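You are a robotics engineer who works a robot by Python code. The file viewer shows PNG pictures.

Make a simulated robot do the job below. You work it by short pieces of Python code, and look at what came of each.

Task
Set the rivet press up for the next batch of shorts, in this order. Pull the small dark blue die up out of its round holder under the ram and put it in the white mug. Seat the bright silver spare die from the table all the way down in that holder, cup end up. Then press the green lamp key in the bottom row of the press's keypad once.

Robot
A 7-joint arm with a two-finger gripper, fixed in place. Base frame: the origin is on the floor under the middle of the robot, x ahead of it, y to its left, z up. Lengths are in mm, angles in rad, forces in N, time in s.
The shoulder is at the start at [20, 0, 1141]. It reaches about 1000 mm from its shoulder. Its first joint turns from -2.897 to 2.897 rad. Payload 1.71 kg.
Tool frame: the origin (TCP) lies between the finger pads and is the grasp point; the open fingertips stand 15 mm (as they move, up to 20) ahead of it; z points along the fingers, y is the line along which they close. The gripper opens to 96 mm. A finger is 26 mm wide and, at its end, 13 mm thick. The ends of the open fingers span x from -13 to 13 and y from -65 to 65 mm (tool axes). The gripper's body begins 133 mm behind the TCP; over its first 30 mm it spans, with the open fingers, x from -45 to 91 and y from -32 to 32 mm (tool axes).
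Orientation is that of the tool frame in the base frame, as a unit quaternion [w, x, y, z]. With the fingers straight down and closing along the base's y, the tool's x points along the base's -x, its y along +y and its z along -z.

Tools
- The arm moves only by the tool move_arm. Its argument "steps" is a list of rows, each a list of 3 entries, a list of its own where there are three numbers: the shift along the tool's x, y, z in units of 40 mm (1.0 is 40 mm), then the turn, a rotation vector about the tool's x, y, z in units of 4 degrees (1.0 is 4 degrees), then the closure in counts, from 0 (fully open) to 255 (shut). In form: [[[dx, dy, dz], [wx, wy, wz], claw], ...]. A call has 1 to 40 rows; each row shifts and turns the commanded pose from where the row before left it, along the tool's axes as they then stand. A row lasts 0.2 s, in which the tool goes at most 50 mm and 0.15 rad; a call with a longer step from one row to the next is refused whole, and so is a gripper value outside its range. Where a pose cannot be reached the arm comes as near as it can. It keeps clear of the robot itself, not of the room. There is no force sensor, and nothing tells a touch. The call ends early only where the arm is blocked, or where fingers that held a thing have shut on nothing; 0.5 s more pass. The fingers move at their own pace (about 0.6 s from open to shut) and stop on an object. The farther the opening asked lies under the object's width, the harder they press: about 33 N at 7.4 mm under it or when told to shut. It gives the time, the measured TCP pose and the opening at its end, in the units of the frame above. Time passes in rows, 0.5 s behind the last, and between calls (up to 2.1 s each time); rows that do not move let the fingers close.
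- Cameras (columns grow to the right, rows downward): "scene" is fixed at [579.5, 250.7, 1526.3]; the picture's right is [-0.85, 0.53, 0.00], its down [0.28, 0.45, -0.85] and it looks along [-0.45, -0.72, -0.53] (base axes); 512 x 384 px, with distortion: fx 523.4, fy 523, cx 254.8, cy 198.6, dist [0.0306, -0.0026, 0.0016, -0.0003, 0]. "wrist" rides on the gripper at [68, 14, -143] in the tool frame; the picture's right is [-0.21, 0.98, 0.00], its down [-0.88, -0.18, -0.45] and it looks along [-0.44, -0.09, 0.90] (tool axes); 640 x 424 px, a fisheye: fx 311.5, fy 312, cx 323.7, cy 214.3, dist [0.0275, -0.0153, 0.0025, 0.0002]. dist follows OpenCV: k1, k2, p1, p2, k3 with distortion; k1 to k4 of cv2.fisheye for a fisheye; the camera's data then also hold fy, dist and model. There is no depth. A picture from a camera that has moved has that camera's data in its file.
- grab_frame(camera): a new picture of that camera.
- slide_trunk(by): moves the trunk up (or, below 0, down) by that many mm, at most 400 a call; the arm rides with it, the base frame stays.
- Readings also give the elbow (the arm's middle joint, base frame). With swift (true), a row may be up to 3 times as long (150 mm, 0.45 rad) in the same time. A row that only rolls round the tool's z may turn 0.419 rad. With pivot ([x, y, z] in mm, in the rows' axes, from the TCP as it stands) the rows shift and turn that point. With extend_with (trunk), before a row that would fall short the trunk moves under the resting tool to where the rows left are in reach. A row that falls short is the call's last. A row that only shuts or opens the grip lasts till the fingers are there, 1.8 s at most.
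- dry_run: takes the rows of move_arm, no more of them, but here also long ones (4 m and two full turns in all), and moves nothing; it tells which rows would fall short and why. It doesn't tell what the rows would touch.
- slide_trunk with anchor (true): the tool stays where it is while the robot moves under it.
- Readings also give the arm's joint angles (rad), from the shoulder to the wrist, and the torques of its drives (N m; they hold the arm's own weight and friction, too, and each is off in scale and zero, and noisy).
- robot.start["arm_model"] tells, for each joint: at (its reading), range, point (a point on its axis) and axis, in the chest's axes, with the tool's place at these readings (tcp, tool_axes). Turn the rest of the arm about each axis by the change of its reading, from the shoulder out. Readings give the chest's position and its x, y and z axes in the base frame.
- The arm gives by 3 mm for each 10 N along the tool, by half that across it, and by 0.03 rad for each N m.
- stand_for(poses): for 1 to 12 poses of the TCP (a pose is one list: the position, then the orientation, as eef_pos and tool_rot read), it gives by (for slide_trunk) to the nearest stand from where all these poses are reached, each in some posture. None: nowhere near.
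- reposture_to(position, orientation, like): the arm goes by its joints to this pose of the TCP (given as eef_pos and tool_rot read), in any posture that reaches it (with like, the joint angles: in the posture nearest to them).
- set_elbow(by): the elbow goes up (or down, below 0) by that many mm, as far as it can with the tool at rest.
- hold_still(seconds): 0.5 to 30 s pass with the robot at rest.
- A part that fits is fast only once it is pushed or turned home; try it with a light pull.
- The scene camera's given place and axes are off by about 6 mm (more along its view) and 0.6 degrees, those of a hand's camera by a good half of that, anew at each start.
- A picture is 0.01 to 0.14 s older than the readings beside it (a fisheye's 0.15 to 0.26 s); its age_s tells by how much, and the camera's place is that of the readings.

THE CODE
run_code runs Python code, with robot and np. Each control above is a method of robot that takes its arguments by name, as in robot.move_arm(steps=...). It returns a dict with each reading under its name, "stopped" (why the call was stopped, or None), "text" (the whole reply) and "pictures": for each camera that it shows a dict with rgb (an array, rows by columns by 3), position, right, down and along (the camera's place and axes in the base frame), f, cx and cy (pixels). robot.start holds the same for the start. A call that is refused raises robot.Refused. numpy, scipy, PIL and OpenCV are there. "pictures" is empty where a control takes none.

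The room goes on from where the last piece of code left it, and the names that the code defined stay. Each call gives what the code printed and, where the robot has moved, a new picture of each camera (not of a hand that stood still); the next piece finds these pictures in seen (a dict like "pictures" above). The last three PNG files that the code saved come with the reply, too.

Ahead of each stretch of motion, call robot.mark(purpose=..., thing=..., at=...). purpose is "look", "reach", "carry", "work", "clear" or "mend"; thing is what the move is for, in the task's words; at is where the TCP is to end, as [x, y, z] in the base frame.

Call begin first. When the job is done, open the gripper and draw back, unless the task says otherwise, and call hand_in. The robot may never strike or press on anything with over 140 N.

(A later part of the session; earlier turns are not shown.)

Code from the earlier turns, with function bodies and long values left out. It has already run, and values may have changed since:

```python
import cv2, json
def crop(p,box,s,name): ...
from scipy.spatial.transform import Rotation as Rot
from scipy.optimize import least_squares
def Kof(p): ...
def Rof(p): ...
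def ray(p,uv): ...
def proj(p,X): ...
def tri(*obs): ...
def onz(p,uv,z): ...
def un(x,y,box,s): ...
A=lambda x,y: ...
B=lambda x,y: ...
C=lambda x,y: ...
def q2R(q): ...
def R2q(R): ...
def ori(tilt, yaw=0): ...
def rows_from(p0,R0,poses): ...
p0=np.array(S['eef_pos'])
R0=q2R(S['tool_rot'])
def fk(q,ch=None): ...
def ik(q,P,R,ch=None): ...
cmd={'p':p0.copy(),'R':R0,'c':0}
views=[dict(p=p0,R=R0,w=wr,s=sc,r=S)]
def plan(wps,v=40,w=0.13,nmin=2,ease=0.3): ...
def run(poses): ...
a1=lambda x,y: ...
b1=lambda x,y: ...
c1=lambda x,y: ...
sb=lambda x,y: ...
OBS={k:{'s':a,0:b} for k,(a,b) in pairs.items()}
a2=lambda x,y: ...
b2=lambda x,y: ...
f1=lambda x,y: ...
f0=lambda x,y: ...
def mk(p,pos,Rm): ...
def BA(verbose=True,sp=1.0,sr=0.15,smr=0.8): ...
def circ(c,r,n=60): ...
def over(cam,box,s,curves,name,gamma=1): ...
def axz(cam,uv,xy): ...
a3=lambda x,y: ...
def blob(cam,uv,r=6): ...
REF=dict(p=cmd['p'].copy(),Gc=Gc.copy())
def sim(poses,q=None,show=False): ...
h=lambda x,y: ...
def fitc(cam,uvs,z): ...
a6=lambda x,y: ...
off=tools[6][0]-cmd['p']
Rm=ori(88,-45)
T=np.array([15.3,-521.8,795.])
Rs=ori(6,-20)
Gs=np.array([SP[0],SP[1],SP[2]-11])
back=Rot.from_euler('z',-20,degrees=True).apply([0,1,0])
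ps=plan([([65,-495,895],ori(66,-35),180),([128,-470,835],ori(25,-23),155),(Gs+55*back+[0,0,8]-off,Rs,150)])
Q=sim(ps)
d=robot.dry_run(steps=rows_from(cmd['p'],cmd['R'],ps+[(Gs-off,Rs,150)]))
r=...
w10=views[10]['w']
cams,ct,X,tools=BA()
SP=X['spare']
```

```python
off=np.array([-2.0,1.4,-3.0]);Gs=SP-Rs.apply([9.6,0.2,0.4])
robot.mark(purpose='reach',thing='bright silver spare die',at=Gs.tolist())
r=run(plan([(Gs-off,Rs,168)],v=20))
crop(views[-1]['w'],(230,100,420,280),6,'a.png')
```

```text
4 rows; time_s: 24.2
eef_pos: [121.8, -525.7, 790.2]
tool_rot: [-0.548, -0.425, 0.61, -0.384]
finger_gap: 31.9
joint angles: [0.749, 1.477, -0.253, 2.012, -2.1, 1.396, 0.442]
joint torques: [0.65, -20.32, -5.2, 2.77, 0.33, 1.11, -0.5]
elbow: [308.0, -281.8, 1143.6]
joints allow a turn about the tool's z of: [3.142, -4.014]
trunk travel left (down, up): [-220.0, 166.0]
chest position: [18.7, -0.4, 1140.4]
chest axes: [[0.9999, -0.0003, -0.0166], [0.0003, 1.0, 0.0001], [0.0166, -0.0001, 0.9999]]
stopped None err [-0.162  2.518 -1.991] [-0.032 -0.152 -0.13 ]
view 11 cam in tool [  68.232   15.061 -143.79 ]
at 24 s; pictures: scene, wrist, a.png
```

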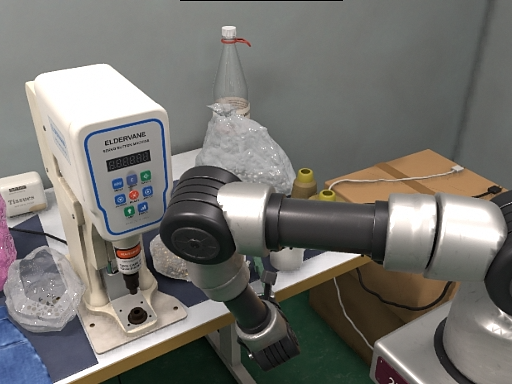

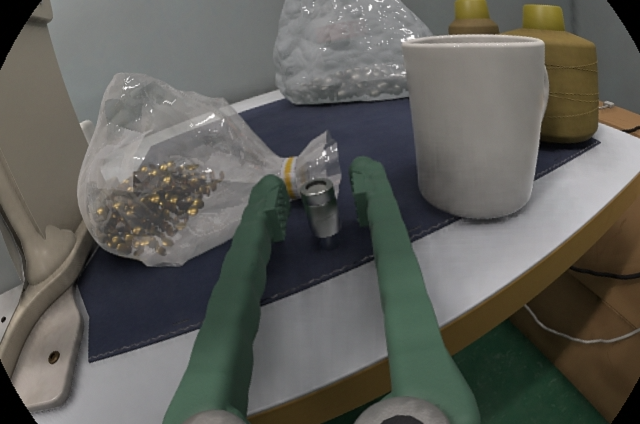

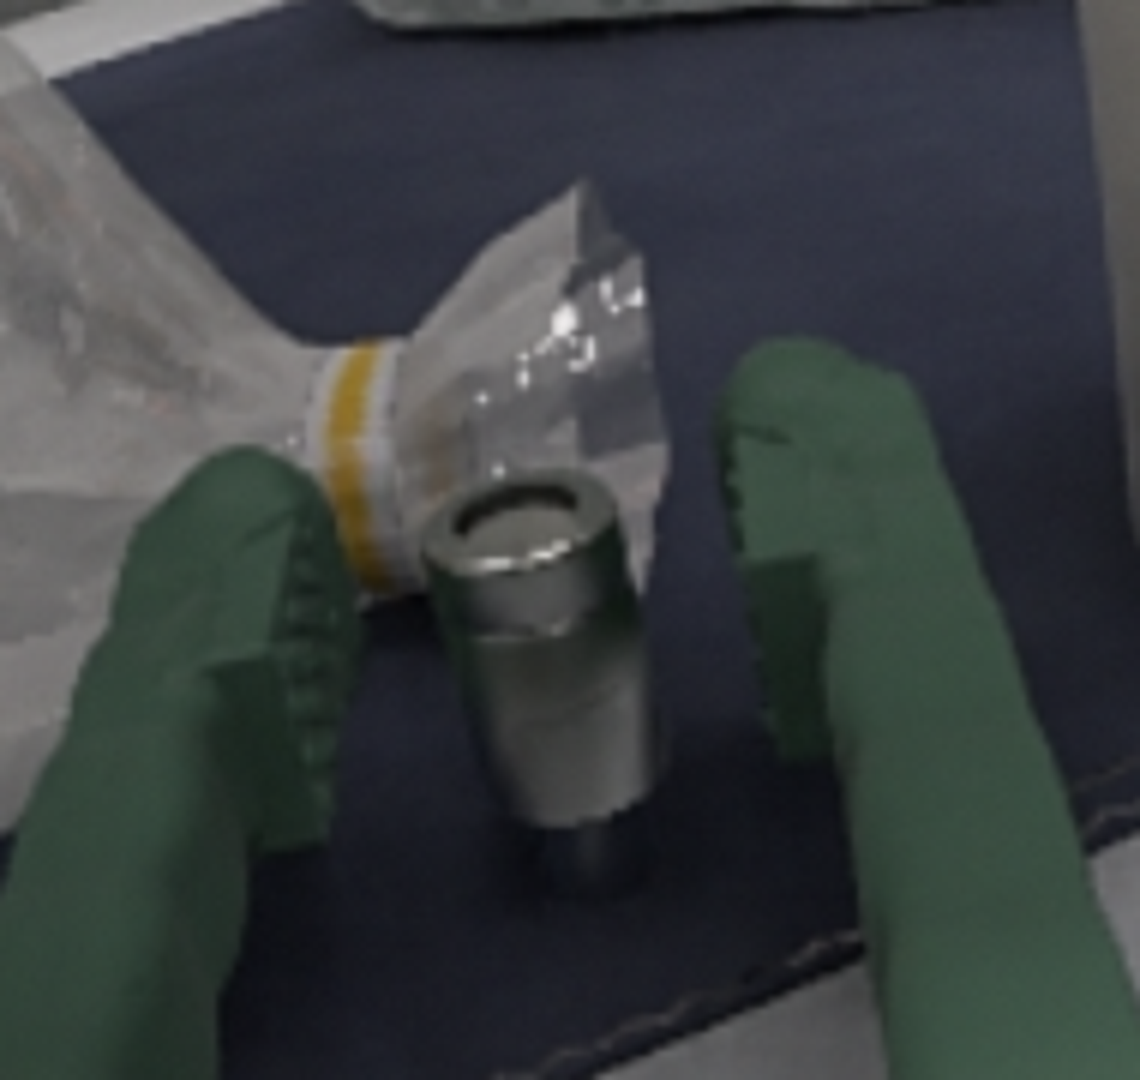

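```python
Gsc=cmd['p']+[0,0,-1.2]
r=run([(Gsc,Rs,182),(Gsc,Rs,198),(Gsc,Rs,214),(Gsc,Rs,255)])
crop(views[-1]['w'],(230,100,420,280),6,'a.png')
```

```text
4 rows; time_s: 25.5
eef_pos: [121.5, -526.2, 788.6]
tool_rot: [-0.548, -0.427, 0.608, -0.385]
finger_gap: 13.1
joint angles: [0.747, 1.484, -0.255, 2.012, -2.107, 1.398, 0.447]
joint torques: [1.03, -20.24, -5.57, 2.8, 0.37, 1.23, -0.56]
elbow: [310.2, -280.4, 1137.4]
joints allow a turn about the tool's z of: [3.142, -4.014]
trunk travel left (down, up): [-220.0, 166.0]
chest position: [18.8, -0.4, 1140.4]
chest axes: [[0.9999, -0.0003, -0.0166], [0.0003, 1.0, 0.0001], [0.0166, -0.0001, 0.9999]]
stopped None err [-0.462  2.018 -2.391] [-0.064  0.013  0.17 ]
view 12 cam in tool [  69.111   15.472 -143.716]
at 26 s; pictures: scene, wrist, a.png
```

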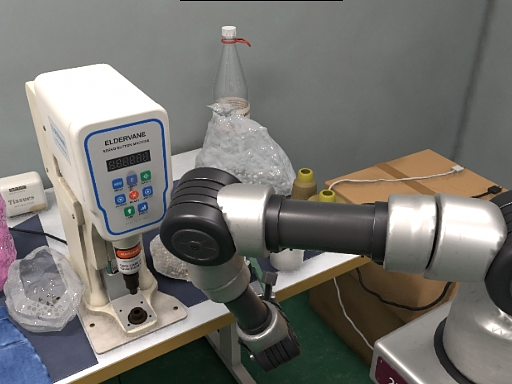

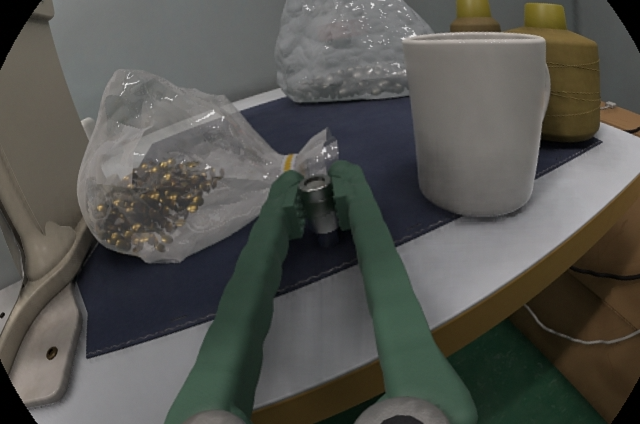

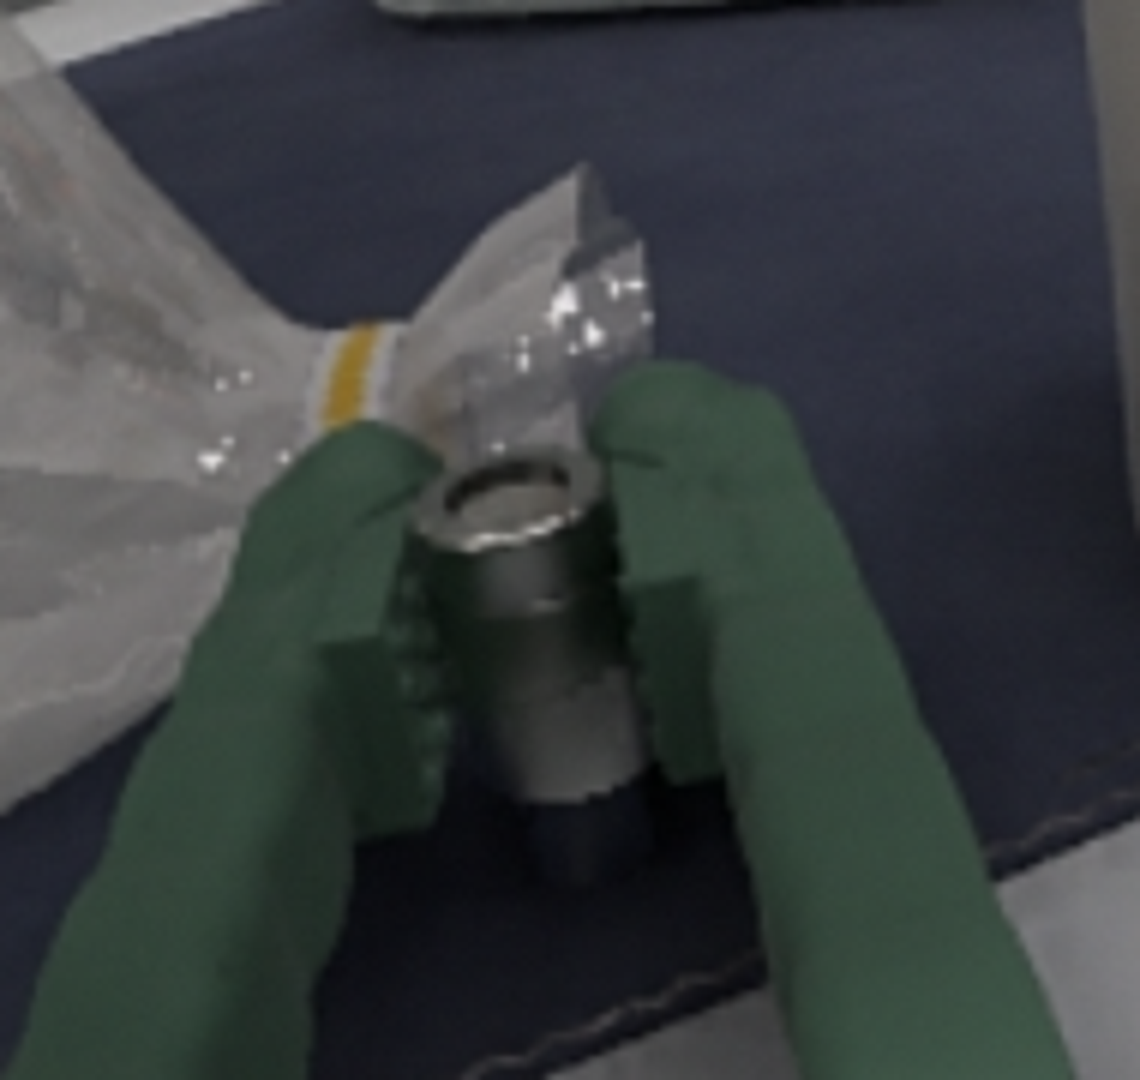

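```python
robot.mark(purpose='carry',thing='bright silver spare die',at=[378.3,-509.7,833.5])
ps=plan([(Gsc+[2,5,26],Rs,255),([190,-475,836],ori(6,-15),255),([330,-452,836],ori(6,-3),255),(REF['p']+[0,36,0],ori(6),255)],v=35)
d=robot.dry_run(steps=rows_from(cmd['p'],cmd['R'],ps));print(d['text'])
if 'every row' in d['text']:
    r=run(ps)
    over(views[-1]['w'],(230,100,420,300),6,[],'a.png',.7)
    crop(views[-1]['s'],(80,260,190,370),9,'b.png')
```

```text
every row is in reach
11 rows; time_s: 28.2
eef_pos: [380.5, -473.6, 833.4]
tool_rot: [-0.475, -0.524, 0.526, -0.473]
finger_gap: 13.1
joint angles: [0.443, 1.323, -0.131, 1.911, -2.07, 1.398, 0.159]
joint torques: [0.91, -22.34, -4.56, 0.73, -0.14, 1.38, -0.49]
elbow: [378.3, -176.3, 1201.0]
joints allow a turn about the tool's z of: [3.491, -3.316]
trunk travel left (down, up): [-220.0, 166.0]
chest position: [18.7, -0.3, 1140.7]
chest axes: [[0.9999, 0.0, -0.0166], [0.0, 1.0, 0.0], [0.0166, 0.0, 0.9999]]
stopped None err [ 1.319  1.745 -1.565] [-0.155  0.012 -0.229]
view 13 cam in tool [  68.579   15.166 -145.079]
at 28 s; pictures: scene, wrist, a.png, b.png
```

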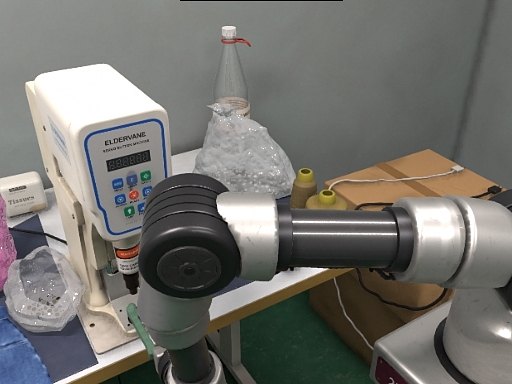

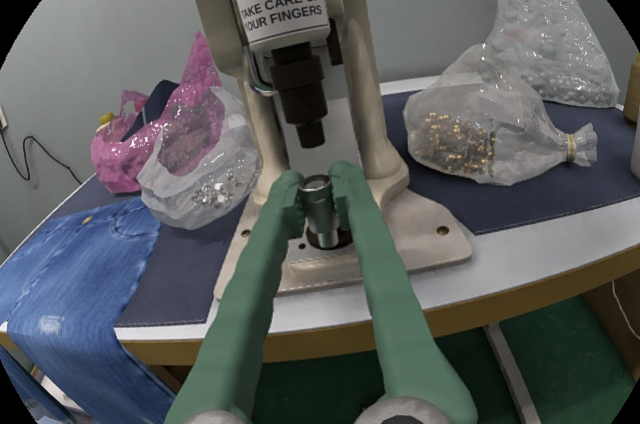

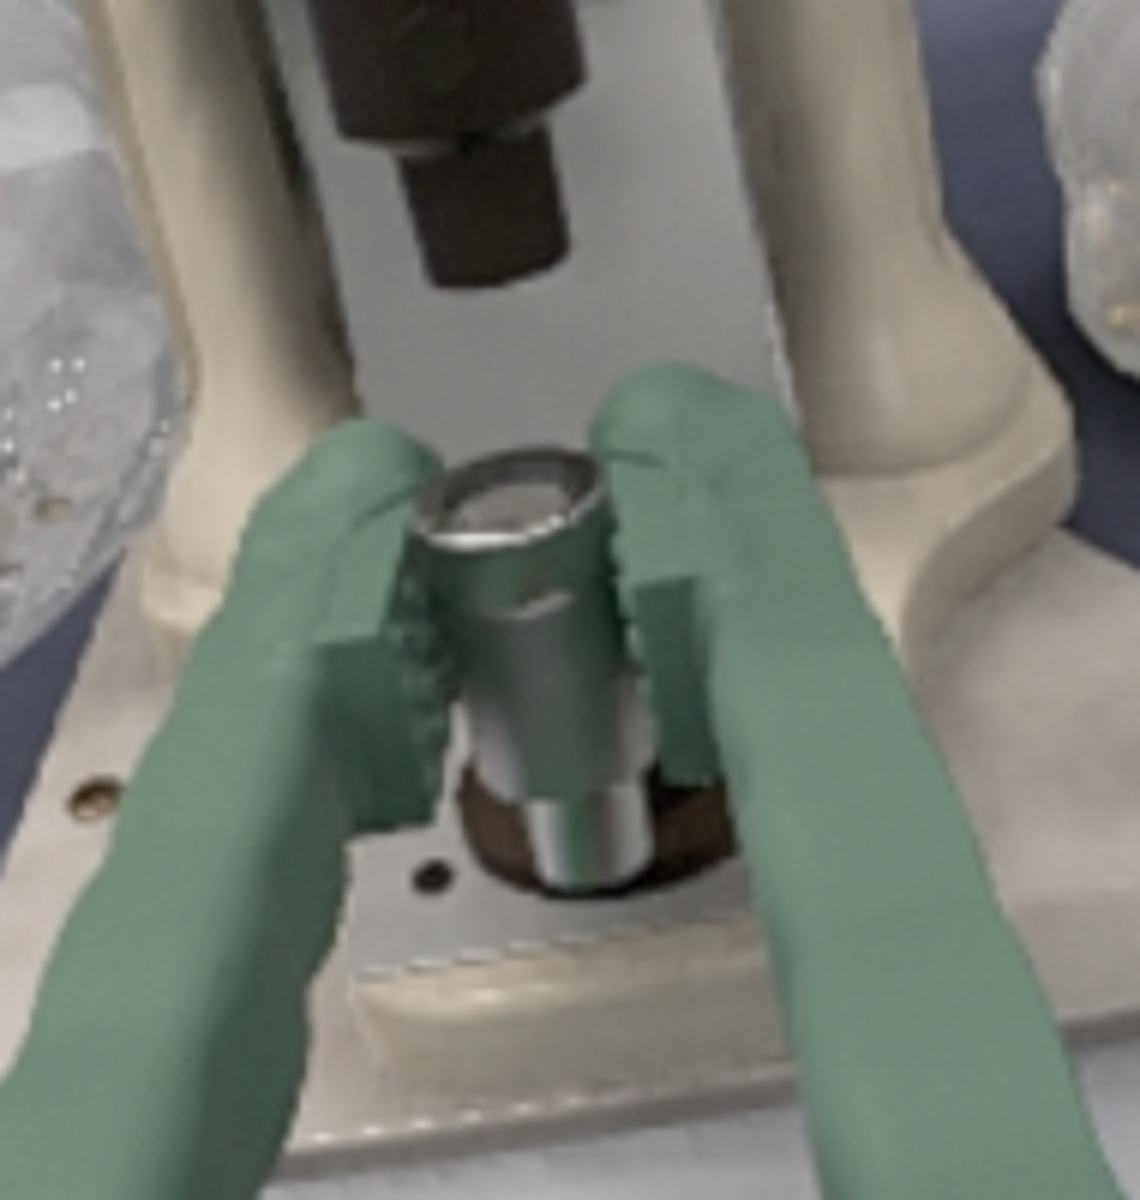

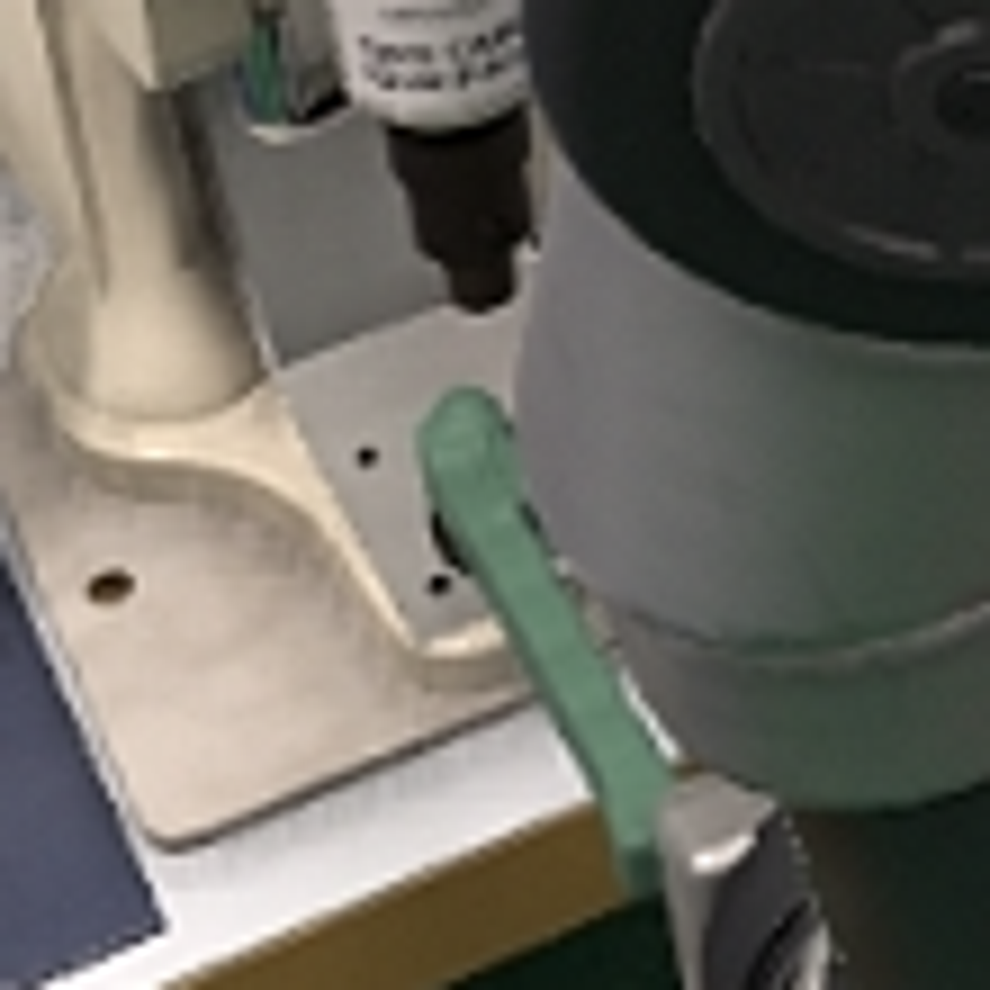

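```python
w=views[13]['w'];OBS['holeR'][13]=blob(w,(443,230.5),9);OBS['sholeL'][13]=blob(w,a3(433,876),4);OBS['holeL'][13]=a3(99,799)
OBS['spare'][11]=a3(519,521);OBS['bagtip'][11]=a3(584,177);OBS['holeR'][11]=blob(views[11]['w'],(54,357),9)
OBS['bagtip'][12]=a3(584,160);OBS['holeR'][12]=blob(views[12]['w'],(51,353),9)
OBS['corner'][10]=un(872,507,(540,80),10);OBS['mat3'][10]=un(283,455,(540,80),10)
OBS['mat3'][11]=(600.5,141.5);OBS['mat3'][12]=(602.5,140.5)
crop(views[11]['w'],(570,120,620,160),16,'a.png');crop(views[12]['w'],(570,120,620,160),16,'b.png')
cams,ct,X,tools=BA()
for i in tools: print(i,tools[i][0],tools[i][0]-views[i].get('cp',p0),(tools[i][1]*views[i].get('cR',R0).inv()).as_rotvec(degrees=True))
print('blue in tool',tools[4][1].inv().apply(X['die']-tools[4][0]),'silver',tools[12][1].inv().apply(X['spare']-tools[12][0]))
```

```text
cost 26.702055908784875 scene [-1.829 -2.479  3.2    0.333 -0.469 -0.068] mount [-3.827  1.851 -1.696  0.07  -0.695 -0.313] [1.152 0.409 0.944 0.103 0.138 0.094]
[[-0.382 -0.135 -0.052 -0.039  0.001  0.029]
 [ 0.453 -0.218 -0.34   0.025 -0.025  0.018]
 [-0.212  0.856 -0.133  0.017 -0.024 -0.127]
 [-0.05  -0.561  0.712  0.011 -0.034 -0.009]
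 [ 0.134 -0.386  0.281 -0.016  0.124  0.006]
 [ 0.77   0.443 -0.072  0.007 -0.004  0.005]
 [ 0.29   0.47   0.544  0.022 -0.043 -0.026]
 [-0.186  0.904 -0.354 -0.062  0.035  0.068]
 [-0.387 -0.999  0.173  0.028  0.064 -0.007]
 [ 0.026 -0.376 -0.688 -0.015  0.001  0.063]
 [-0.361  0.101 -0.141 -0.019 -0.016 -0.028]]
pads [  8.454  42.066 -21.724  28.634 -19.992  22.038 -18.861  18.244 -18.88 ]
holeR [ 299.8 -510.4  768.2] [0.5 1.  1.1] {'s': 0.2, 0: 0.1, 1: 0.0, 2: 0.1, 3: 0.2, 10: 0.2, 4: 0.1, 5: 0.0, 13: 0.0, 11: 0.2, 12: 0.1}
holeL [ 458.2 -555.3  767.8] [0.7 1.2 1.3] {'s': 0.2, 0: 0.1, 1: 0.2, 6: 0.0, 13: 0.2}
sholeR [ 356.9 -500.5  784.9] [0.6 1.3 1.4] {'s': 0.2, 0: 0.1, 1: 0.1, 2: 0.1}
sholeL [ 401.1 -500.7  784.8] [0.6 1.2 1.3] {'s': 0.1, 0: 0.3, 1: 0.2, 2: 0.3, 3: 0.3, 4: 0.4, 5: 0.1, 13: 0.1}
die [ 378.5 -510.6  824.8] [0.5 1.4 1.3] {'s': 0.3, 1: 0.3, 2: 0.2, 3: 0.2, 4: 0.5}
green [ 389.  -418.1 1089.7] [0.7 1.2 1.4] {'s': 0.1, 0: 0.2, 1: 0.0}
red [ 378.6 -418.4 1115.3] [0.8 1.5 1.9] {'s': 0.1, 0: 0.1}
greenTop [ 356.9 -417.8 1141.3] [0.8 1.6 1.9] {'s': 0.1, 0: 0.0}
blueBR [ 367.8 -417.4 1089.6] [0.7 1.2 1.4] {'s': 0.2, 0: 0.1, 1: 0.1}
blueML [ 399.7 -417.6 1114.5] [0.8 1.1 1.3] {'s': 0.2, 0: 0.2, 1: 0.2}
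blueMR [ 356.7 -417.8 1113.7] [0.8 1.5 1.9] {'s': 0.2, 0: 0.1}
mat1 [ 274.1 -507.2  759.3] [0.8 1.5 1.5] {'s': 0.4, 0: 0.3, 2: 0.0, 3: 0.2}
mat2 [ 476.5 -462.2  762.3] [0.8 1.7 2.4] {'s': 0.2, 0: 0.4, 1: 0.4}
bholeR [ 357.  -545.9  784.6] [0.6 1.  1.1] {'s': 0.2, 1: 0.2, 2: 0.1, 6: 0.1, 10: 0.1}
bholeL [ 401.1 -546.1  784.6] [0.6 1.1 1.1] {'s': 0.1, 1: 0.1, 2: 0.1, 3: 0.1, 6: 0.0}
corner [-212.2 -449.7  758.8] [1.6 1.2 1.3] {'s': 0.4, 1: 0.1, 6: 0.1, 10: 0.1}
mug [  17.7 -519.7  855.5] [0.9 0.9 1.1] {'s': 0.2, 1: 0.2, 6: 0.0}
spare [ 120.2 -527.   798.3] [0.7 1.5 1.2] {'s': 0.2, 1: 0.5, 2: 0.4, 10: 0.6, 11: 0.4}
bagtip [  89.1 -585.3  805.6] [0.8 1.6 1.1] {'s': 0.3, 1: 0.0, 2: 0.2, 10: 0.5, 11: 0.2, 12: 0.0}
btn [ 760.4 -669.8  768.4] [2.9 3.3 2.3] {1: 0.2, 2: 0.1}
mat3 [-150.  -501.4  760.3] [2.2 1.5 1.5] {'s': 0.4, 1: 0.1, 10: 0.3, 11: 0.1, 12: 0.1}
0 [ 465.47  -254.624 1286.389] [-1.73   0.476  0.389] [-0.036 -0.037  0.082]
1 [ 403.876 -328.184 1029.914] [-1.124  1.816 -0.086] [-0.124 -0.053  0.035]
2 [ 373.073 -423.348  833.268] [-2.927  1.652 -1.732] [-0.022 -0.084 -0.263]
3 [ 380.209 -509.031  815.508] [-0.972  2.014 -0.958] [0.108 0.043 0.056]
4 [ 378.688 -509.176  815.901] [-0.492  2.169 -0.065] [ 0.257  0.212 -0.093]
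5 [ 378.278 -509.511  833.488] [-0.903  1.834 -1.477] [0.233 0.074 0.048]
6 [  22.474 -512.967  903.993] [-1.526  2.033 -1.007] [-0.186  0.108  0.159]
10 [ 136.989 -476.926  792.386] [-2.048  1.644 -3.625] [-0.143 -0.153  0.094]
11 [ 121.053 -526.217  790.618] [-0.91   2.001 -1.573] [-0.038 -0.068 -0.122]
12 [ 121.095 -526.067  788.474] [-0.867  2.151 -2.517] [-0.069  0.005  0.296]
13 [ 379.645 -472.423  833.553] [ 0.465  2.921 -1.412] [-0.129 -0.027 -0.234]
blue in tool [9.018 0.266 0.415] silver [9.908 0.577 0.138]
at 28 s; pictures: a.png, b.png
```

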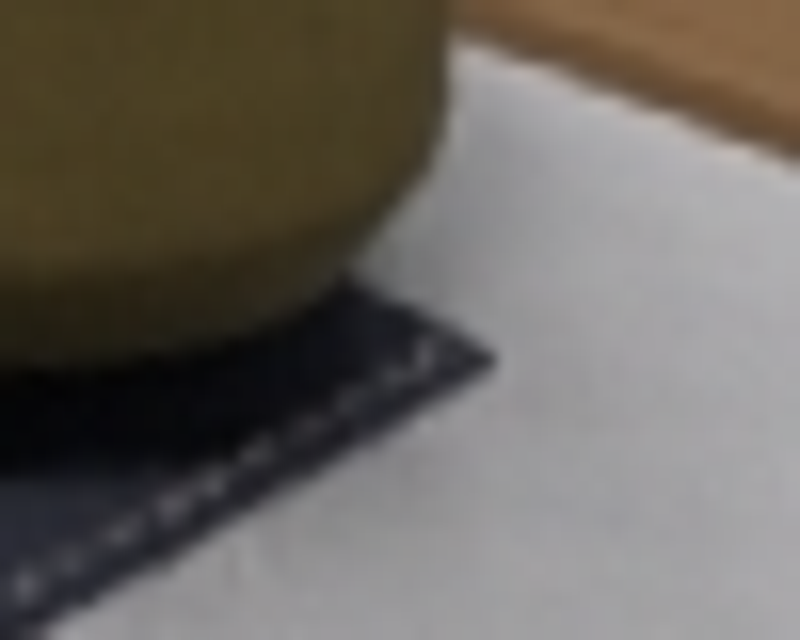

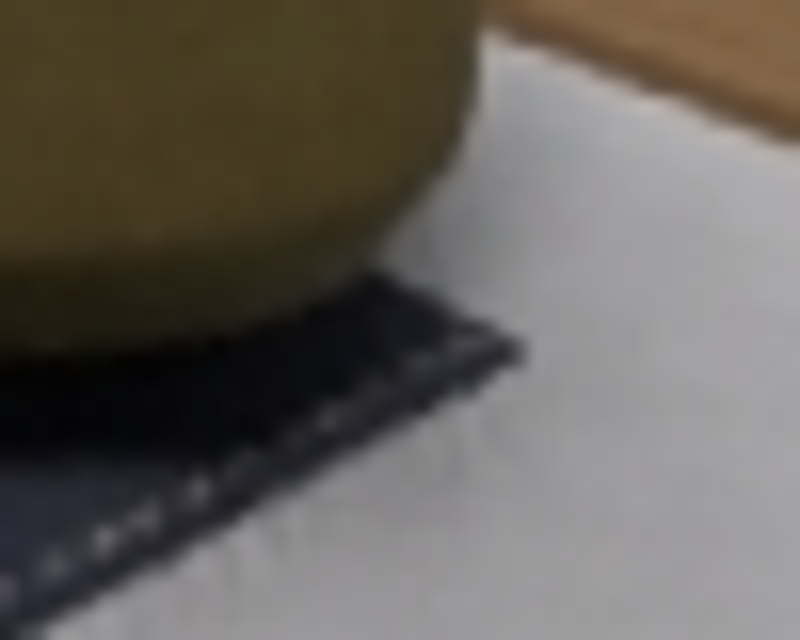

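```python
robot.mark(purpose='carry',thing='bright silver spare die',at=[378.6,-509.4,831.])
r=run(plan([([378.8,-500,834.3],ori(6),255),([378.7,-511.8,832.3],ori(6),255)],v=16))
over(views[-1]['w'],(280,190,370,300),11,[],'a.png',.5)
over(views[5]['w'],(280,190,370,300),11,[],'b.png',.5)
```

```text
4 rows; time_s: 29.5
eef_pos: [377.5, -510.9, 831.8]
tool_rot: [0.47, 0.526, -0.526, 0.475]
finger_gap: 13.1
joint angles: [0.496, 1.326, -0.162, 1.857, -2.136, 1.347, 0.14]
joint torques: [0.64, -22.3, -3.98, -0.15, -0.05, 1.24, -0.46]
elbow: [367.9, -196.7, 1199.2]
joints allow a turn about the tool's z of: [3.665, -3.316]
trunk travel left (down, up): [-220.0, 166.0]
chest position: [19.2, -0.6, 1138.7]
chest axes: [[0.9999, 0.0, -0.0166], [0.0, 1.0, -0.0001], [0.0166, 0.0001, 0.9999]]
stopped None err [-1.2  0.9 -0.5] [ 0.134 -0.301  0.271]
view 14 cam in tool [  67.791   14.718 -144.845]
at 30 s; pictures: scene, wrist, a.png, b.png
```

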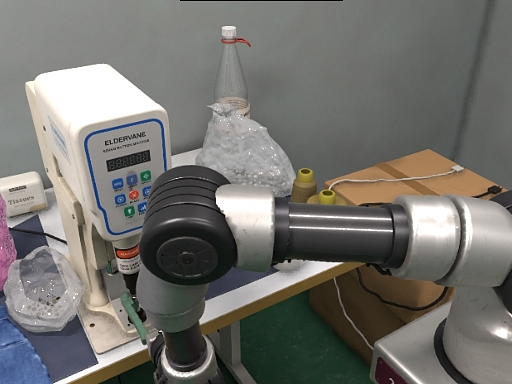

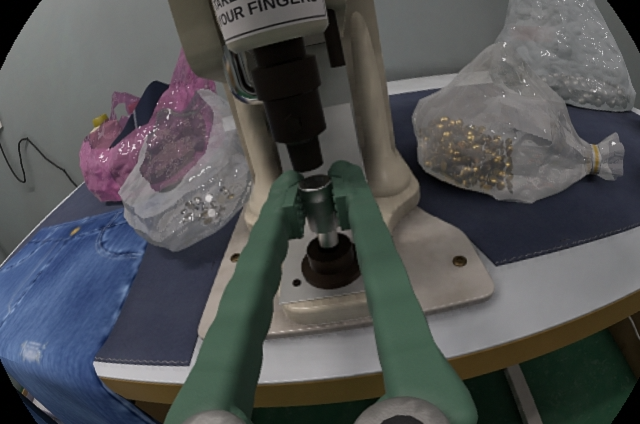

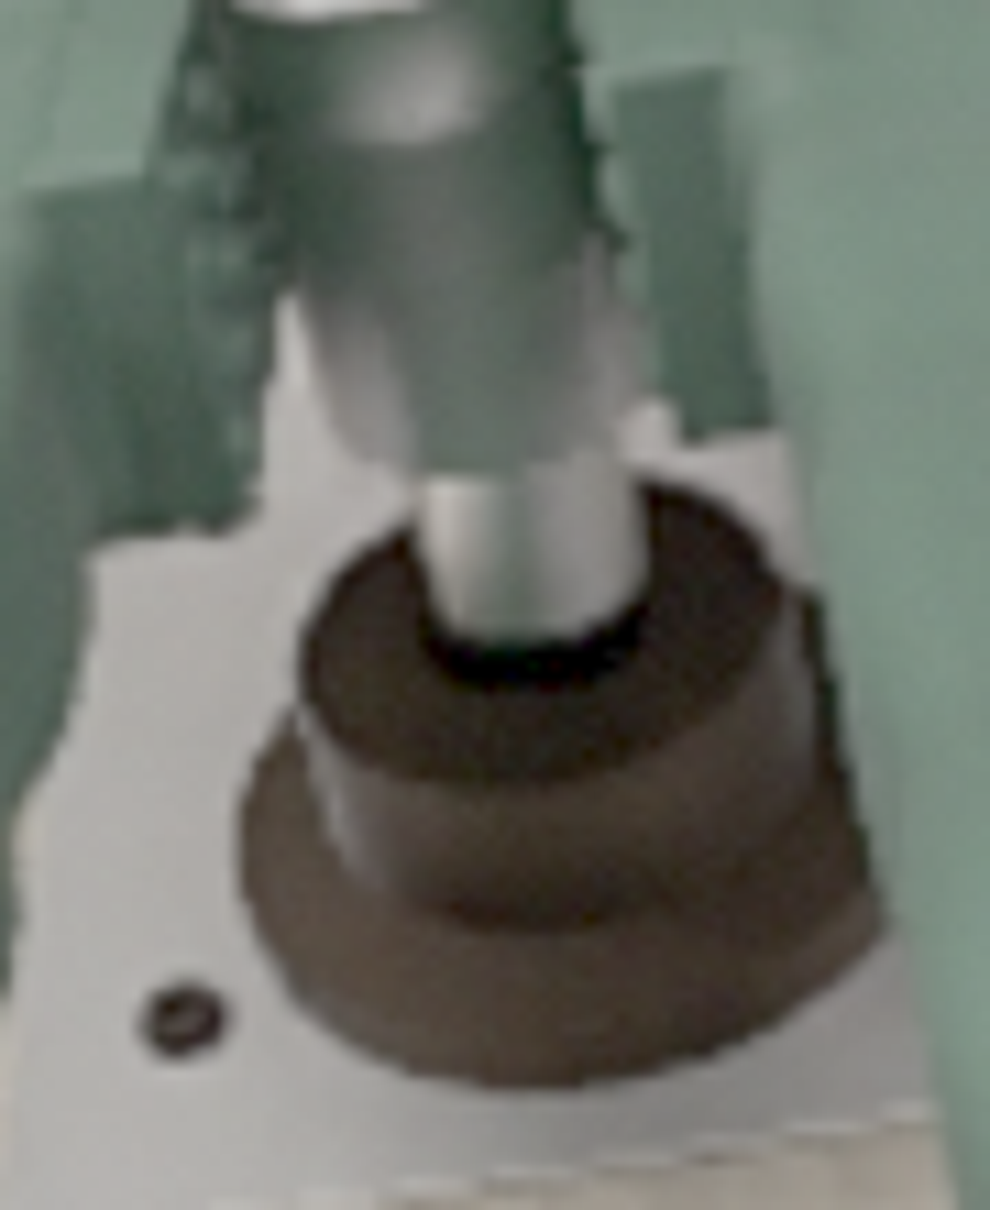

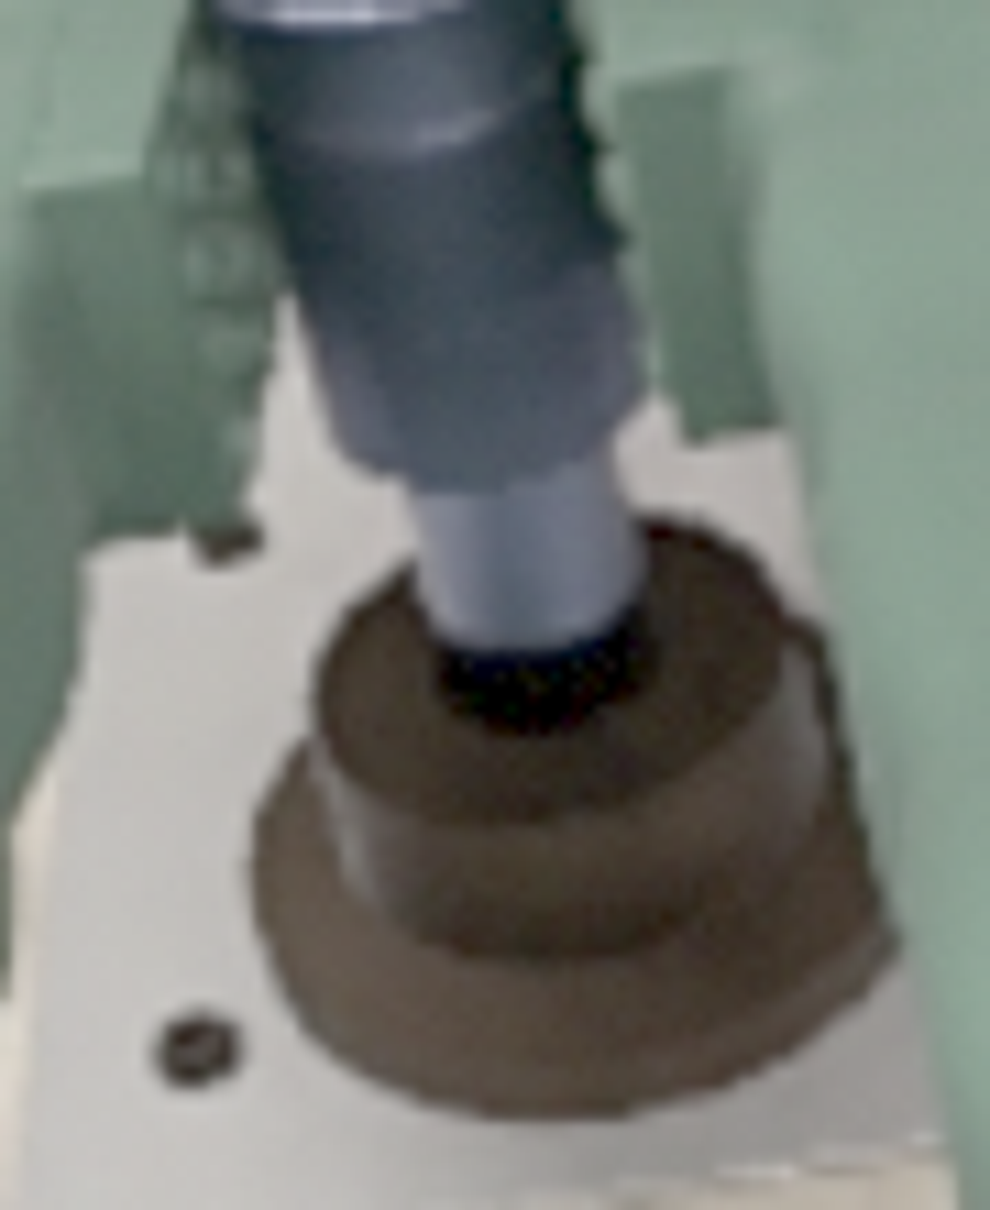

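```python
def gray(i): 
    g=np.log(np.asarray(views[i]['w']['rgb']).astype(np.float32).mean(2)+12);g=g-cv2.GaussianBlur(g,(0,0),9);return np.clip(128+g*110,0,255).astype(np.uint8)
mask=np.full((424,640),255,np.uint8)
for poly in ([[150,424],[235,210],[275,155],[365,148],[420,290],[495,424],[375,424],[340,260],[300,260],[262,424]],[[400,90],[500,0],[640,0],[640,195],[520,215],[410,190]],[[70,80],[200,30],[255,170],[215,240],[150,260],[70,200]]): cv2.fillPoly(mask,[np.array(poly)],0)
yy,xx=np.mgrid[:424,:640];mask[np.hypot(xx-323,yy-214)>315]=0;mask[:12]=0;mask[-25:]=0
F5=cv2.goodFeaturesToTrack(gray(5),45,0.03,14,mask=mask)
def klt(i,j,F):
    kw=dict(winSize=(13,13),maxLevel=3,criteria=(3,50,.003));a,s,_=cv2.calcOpticalFlowPyrLK(gray(i),gray(j),F,None,**kw);b,t,_=cv2.calcOpticalFlowPyrLK(gray(j),gray(i),a,None,**kw)
    return a.reshape(-1,2),(s.ravel()>0)&(t.ravel()>0)&(np.linalg.norm((b-F).reshape(-1,2),axis=1)<.3)
TR={j:klt(5,j,F5) for j in(3,4,13,14)}
n=0
for k in range(len(F5)):
    o={5:tuple(F5[k,0])};o.update({j:tuple(a[k]) for j,(a,ok) in TR.items() if ok[k]})
    if 4 in o and 14 in o:
        ii=[i for i in o if i!=14];P,_=tri(*[(cams[i],o[i]) for i in ii]);e=max(np.linalg.norm(proj(cams[i],P)[0]-o[i]) for i in ii)
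        if e<.7 and -1500<P[1]<-420 and P[2]>-100: OBS['k%d'%k]=o;n+=1
w=views[14]['w'];OBS['holeR'][14]=blob(w,(459,261),9);OBS['sholeL'][14]=blob(w,(296,282),5)
print(n,[np.round(o[5]).tolist() for k,o in OBS.items() if k[0]=='k'])
cams,ct,X,tools=BA(False)
tip=np.array([9.0,.27,.4])+ori(6).inv().apply([0,0,-37.5])
for i in(3,4,5,13,14): print(i,tools[i][0],tools[i][0]-views[i]['cp'],(tools[i][1]*views[i]['cR'].inv()).as_rotvec(degrees=True),'tip',tools[i][0]+tools[i][1].apply(tip))
print(X['die'])
```

```text
15 [[345.0, 69.0], [23.0, 181.0], [319.0, 141.0], [95.0, 363.0], [26.0, 138.0], [417.0, 208.0], [453.0, 266.0], [101.0, 242.0], [495.0, 268.0], [63.0, 170.0], [99.0, 377.0], [128.0, 286.0], [78.0, 228.0], [133.0, 255.0], [109.0, 395.0]]
3 [ 380.166 -509.084  815.636] [-1.015  1.96  -0.83 ] [0.117 0.034 0.039] tip [ 379.88  -510.365  787.042]
4 [ 378.367 -509.253  815.895] [-0.813  2.092 -0.07 ] [ 0.2    0.132 -0.033] tip [ 378.031 -510.491  787.301]
5 [ 378.237 -509.423  833.718] [-0.944  1.921 -1.247] [0.213 0.101 0.01 ] tip [ 377.916 -510.656  805.122]
13 [ 379.477 -472.436  833.741] [ 0.297  2.909 -1.225] [-0.083 -0.035 -0.202] tip [ 379.22  -473.815  805.151]
14 [ 378.046 -509.768  830.9  ] [-0.654  2.032 -1.4  ] [ 0.165 -0.205  0.219] tip [ 377.883 -511.025  802.304]
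[ 378.333 -510.69   824.854]
at 30 s; pictures: none, as the robot has not moved
```

```python
robot.mark(purpose='carry',thing='bright silver spare die',at=[378.4,-509.5,815.])
r=run([([379.05,-511.6,z],ori(6),255) for z in (831,829.5,828,826,823.5)])
over(views[-1]['w'],(280,165,370,290),9,[],'a.png',.5)
```

```text
5 rows; time_s: 30.7
eef_pos: [378.3, -509.9, 826.5]
tool_rot: [-0.472, -0.524, 0.526, -0.475]
finger_gap: 13.1
joint angles: [0.494, 1.344, -0.164, 1.843, -2.129, 1.353, 0.14]
joint torques: [-0.13, -16.94, -1.22, 1.25, -0.76, -1.5, -0.42]
elbow: [370.5, -197.8, 1191.9]
joints allow a turn about the tool's z of: [3.665, -3.316]
trunk travel left (down, up): [-220.0, 166.0]
chest position: [18.7, -0.1, 1138.6]
chest axes: [[0.9999, 0.0, -0.0161], [0.0, 1.0, -0.0006], [0.0161, 0.0006, 0.9999]]
stopped None err [-0.75  1.7   3.  ] [-0.095 -0.289  0.042]
view 15 cam in tool [  67.965   15.283 -144.571]
at 31 s; pictures: scene, wrist, a.png
```

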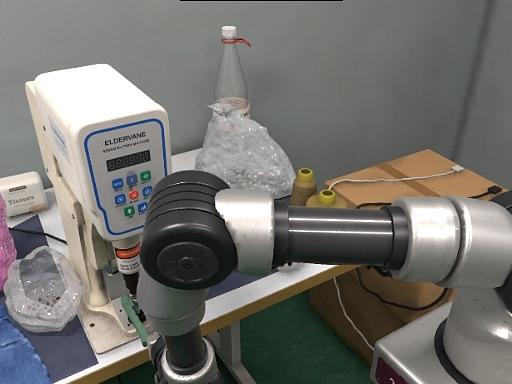

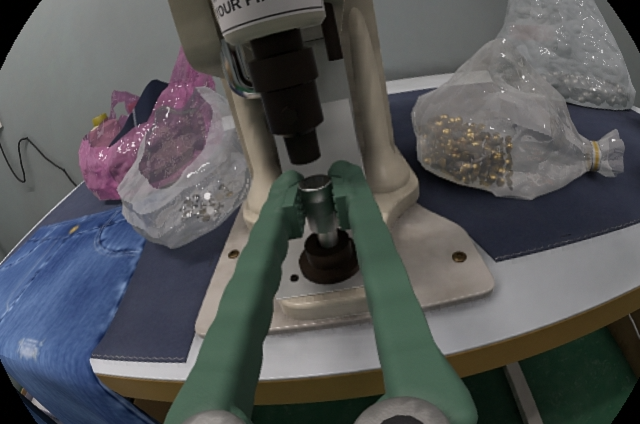

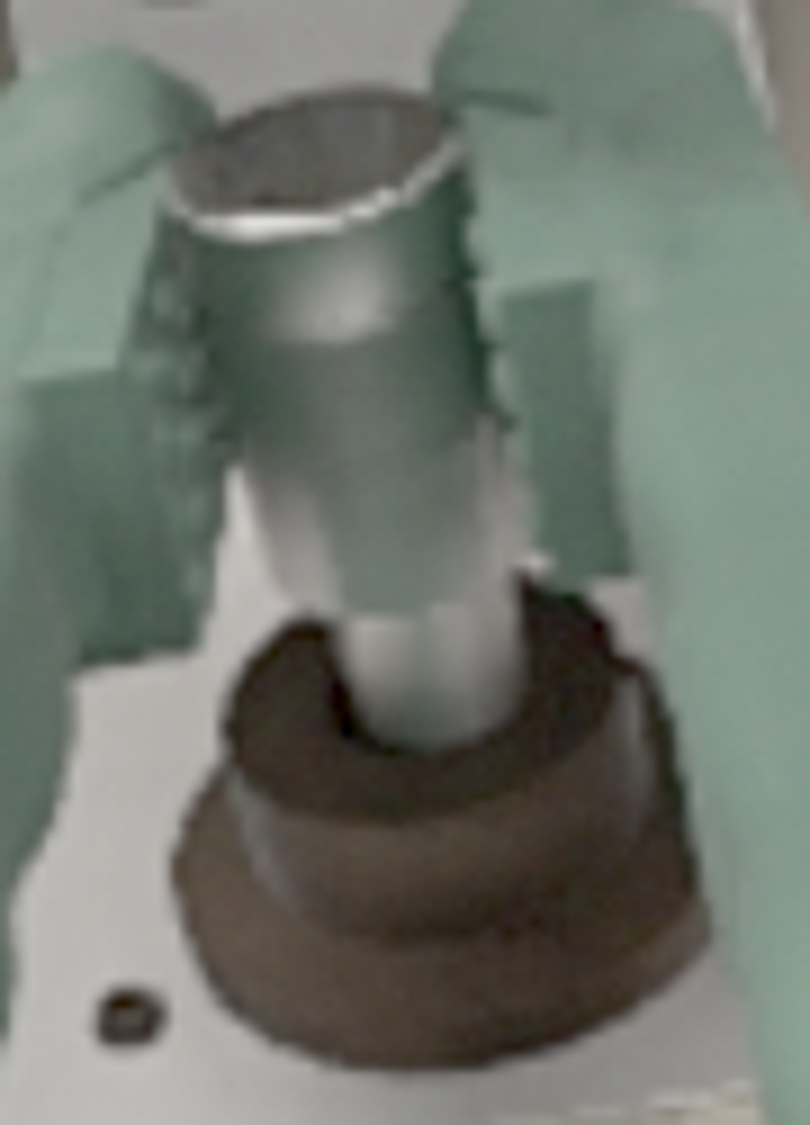

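```python
def locate(j,ref):
    ks=[k for k in OBS if ref in OBS[k] and (k[0]=='k' or 'hole' in k)]
    F=np.array([OBS[k][ref] for k in ks],np.float32).reshape(-1,1,2);a,ok=klt(ref,j,F);v=views[j]
    for k,u,o in zip(ks,a,ok):
        if o: OBS[k][j]=tuple(u)
    P=np.array([X[k] for k in ks])[ok];a=a[ok]
    def cam(x):
        R=Rot.from_rotvec(x[3:],degrees=True)*v['R'];p=v['p']+x[:3];return mk(v['w'],p+R.apply(ct['position']),R.as_matrix()@Rof(ct)),p,R
    o=least_squares(lambda x:np.r_[(proj(cam(x)[0],P)-a).ravel()/.3,x[:3]/1.5,x[3:]/.3],np.zeros(6),loss='soft_l1')
    c,p,R=cam(o.x);cams[j]=c;tools[j]=(p,R);print(j,ok.sum(),'cost',round(o.cost,1),'p',p,'off',p-v['cp'],(R*v['cR'].inv()).as_rotvec(degrees=True),'tip',p+R.apply(tip))
locate(15,14)
D=X['die'];p,R=tools[15]
over(cams[15],(300,215,360,275),18,[circ([*D[:2],799.3],12.6),circ([*D[:2],799.3],5.8)],'a.png',.45)
over(cams[14],(300,215,360,275),18,[circ([*D[:2],799.3],12.6),circ([*D[:2],799.3],5.8)],'b.png',.45)
```

```text
15 17 cost 1.8 p [ 377.629 -509.331  827.25 ] off [-1.421  2.269  3.75 ] [-0.    -0.192  0.19 ] tip [ 377.459 -510.67   798.658]
at 31 s; pictures: a.png, b.png
```

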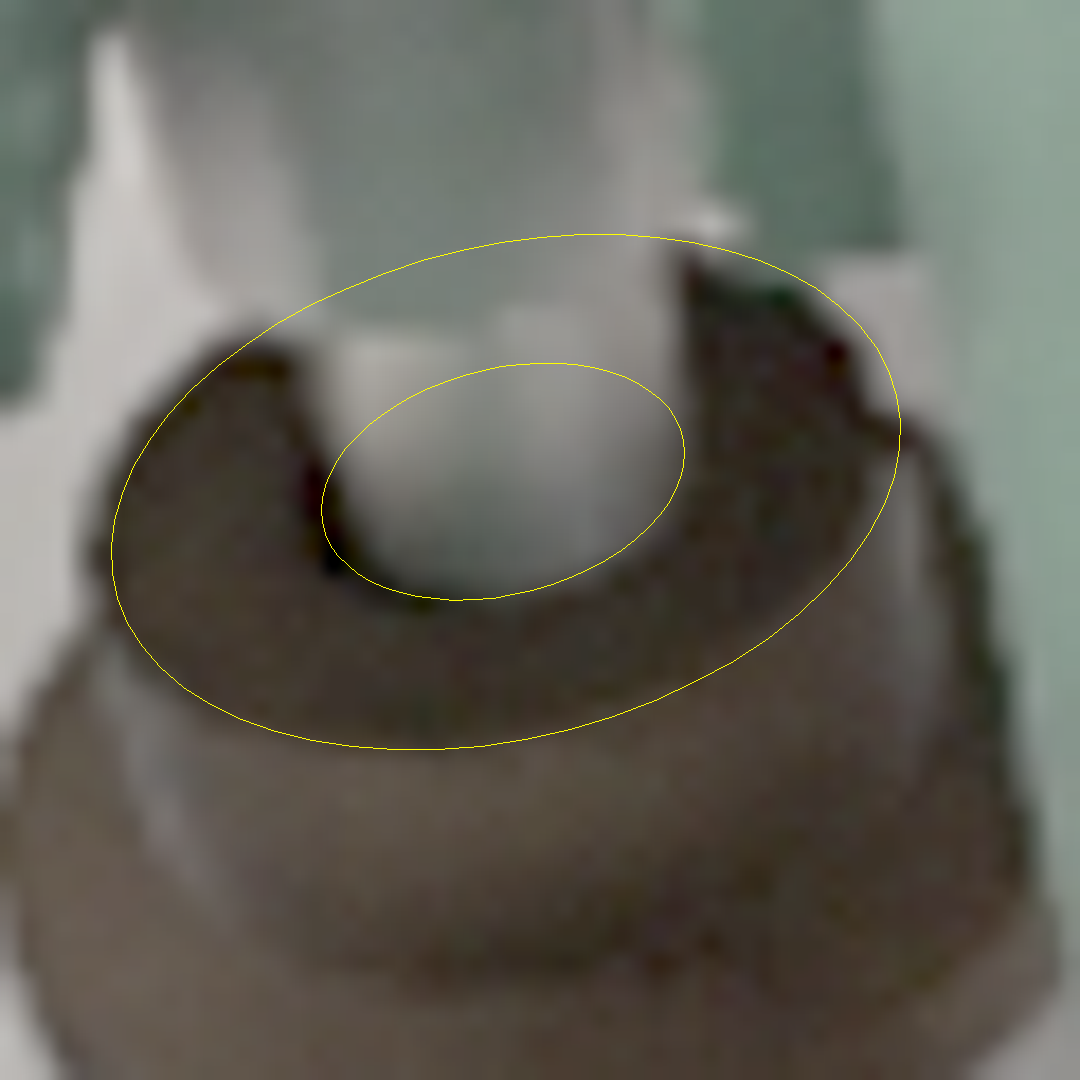

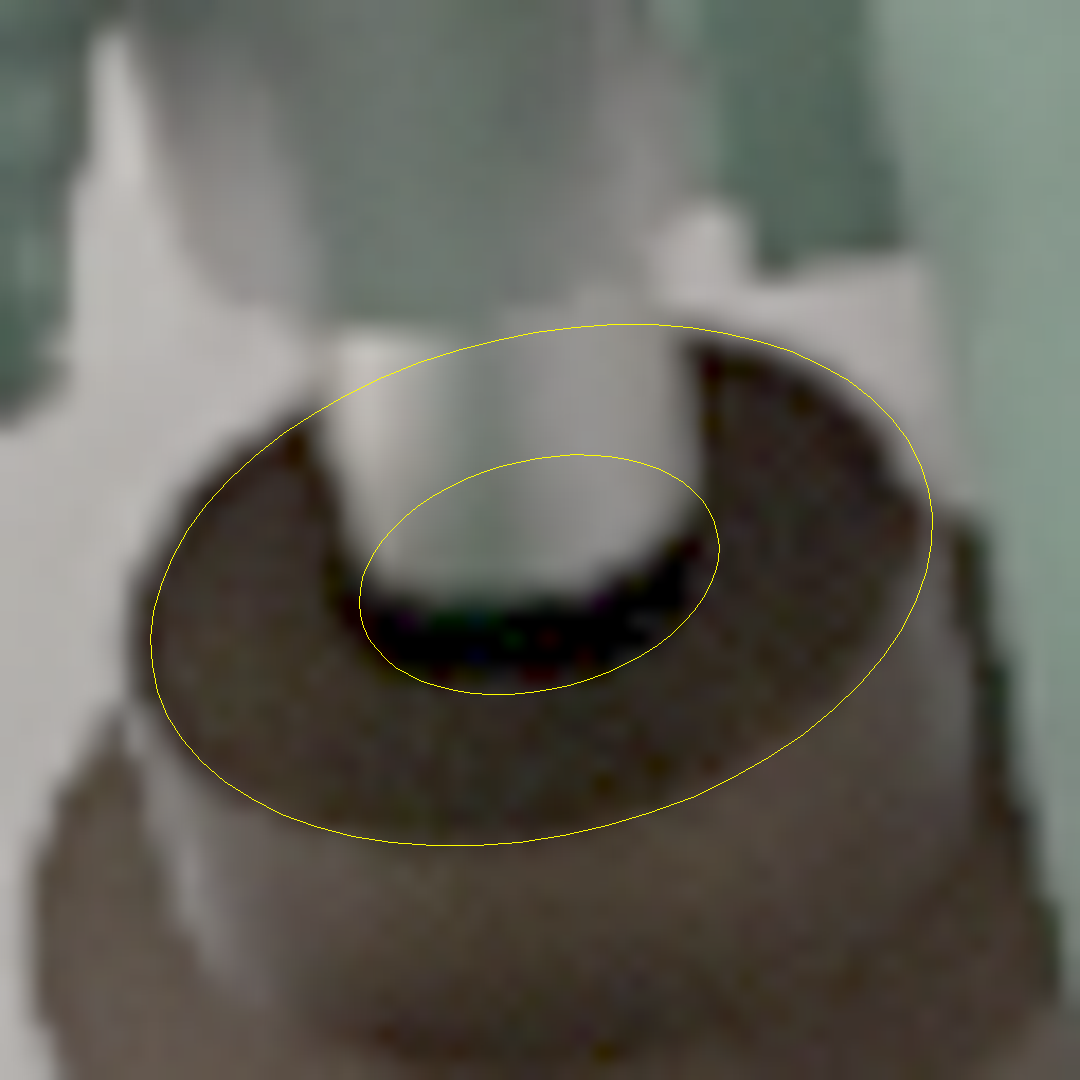

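```python
robot.mark(purpose='carry',thing='bright silver spare die',at=[378.9,-509.8,815.])
r=run([([379.4,-511.7,828],ori(6),255),([380.15,-511.95,828.8],ori(6),255)]+[([380.15,-511.95,z],ori(6),255) for z in (828,826.5,824)])
locate(16,15)
over(views[-1]['w'],(280,165,370,290),9,[],'a.png',.5)
```

```text
5 rows; time_s: 32.0
eef_pos: [380.5, -510.4, 820.3]
tool_rot: [0.47, 0.527, -0.526, 0.474]
finger_gap: 13.1
joint angles: [0.494, 1.351, -0.164, 1.833, -2.129, 1.346, 0.138]
joint torques: [1.02, -23.05, -4.48, 0.36, -0.23, 1.42, -0.51]
elbow: [371.2, -192.4, 1188.8]
joints allow a turn about the tool's z of: [3.665, -3.316]
trunk travel left (down, up): [-220.0, 166.0]
chest position: [19.3, -0.9, 1138.4]
chest axes: [[0.9999, 0.0, -0.0167], [0.0, 1.0, 0.0001], [0.0167, -0.0001, 0.9999]]
stopped None err [ 0.35  1.55 -3.7 ] [ 0.248 -0.187  0.277]
view 16 cam in tool [  70.664   16.168 -143.423]
16 17 cost 2.3 p [ 379.541 -509.623  823.35 ] off [-0.609  2.327 -0.65 ] [ 0.218 -0.197  0.225] tip [ 379.374 -510.854  794.753]
at 32 s; pictures: scene, wrist, a.png
```

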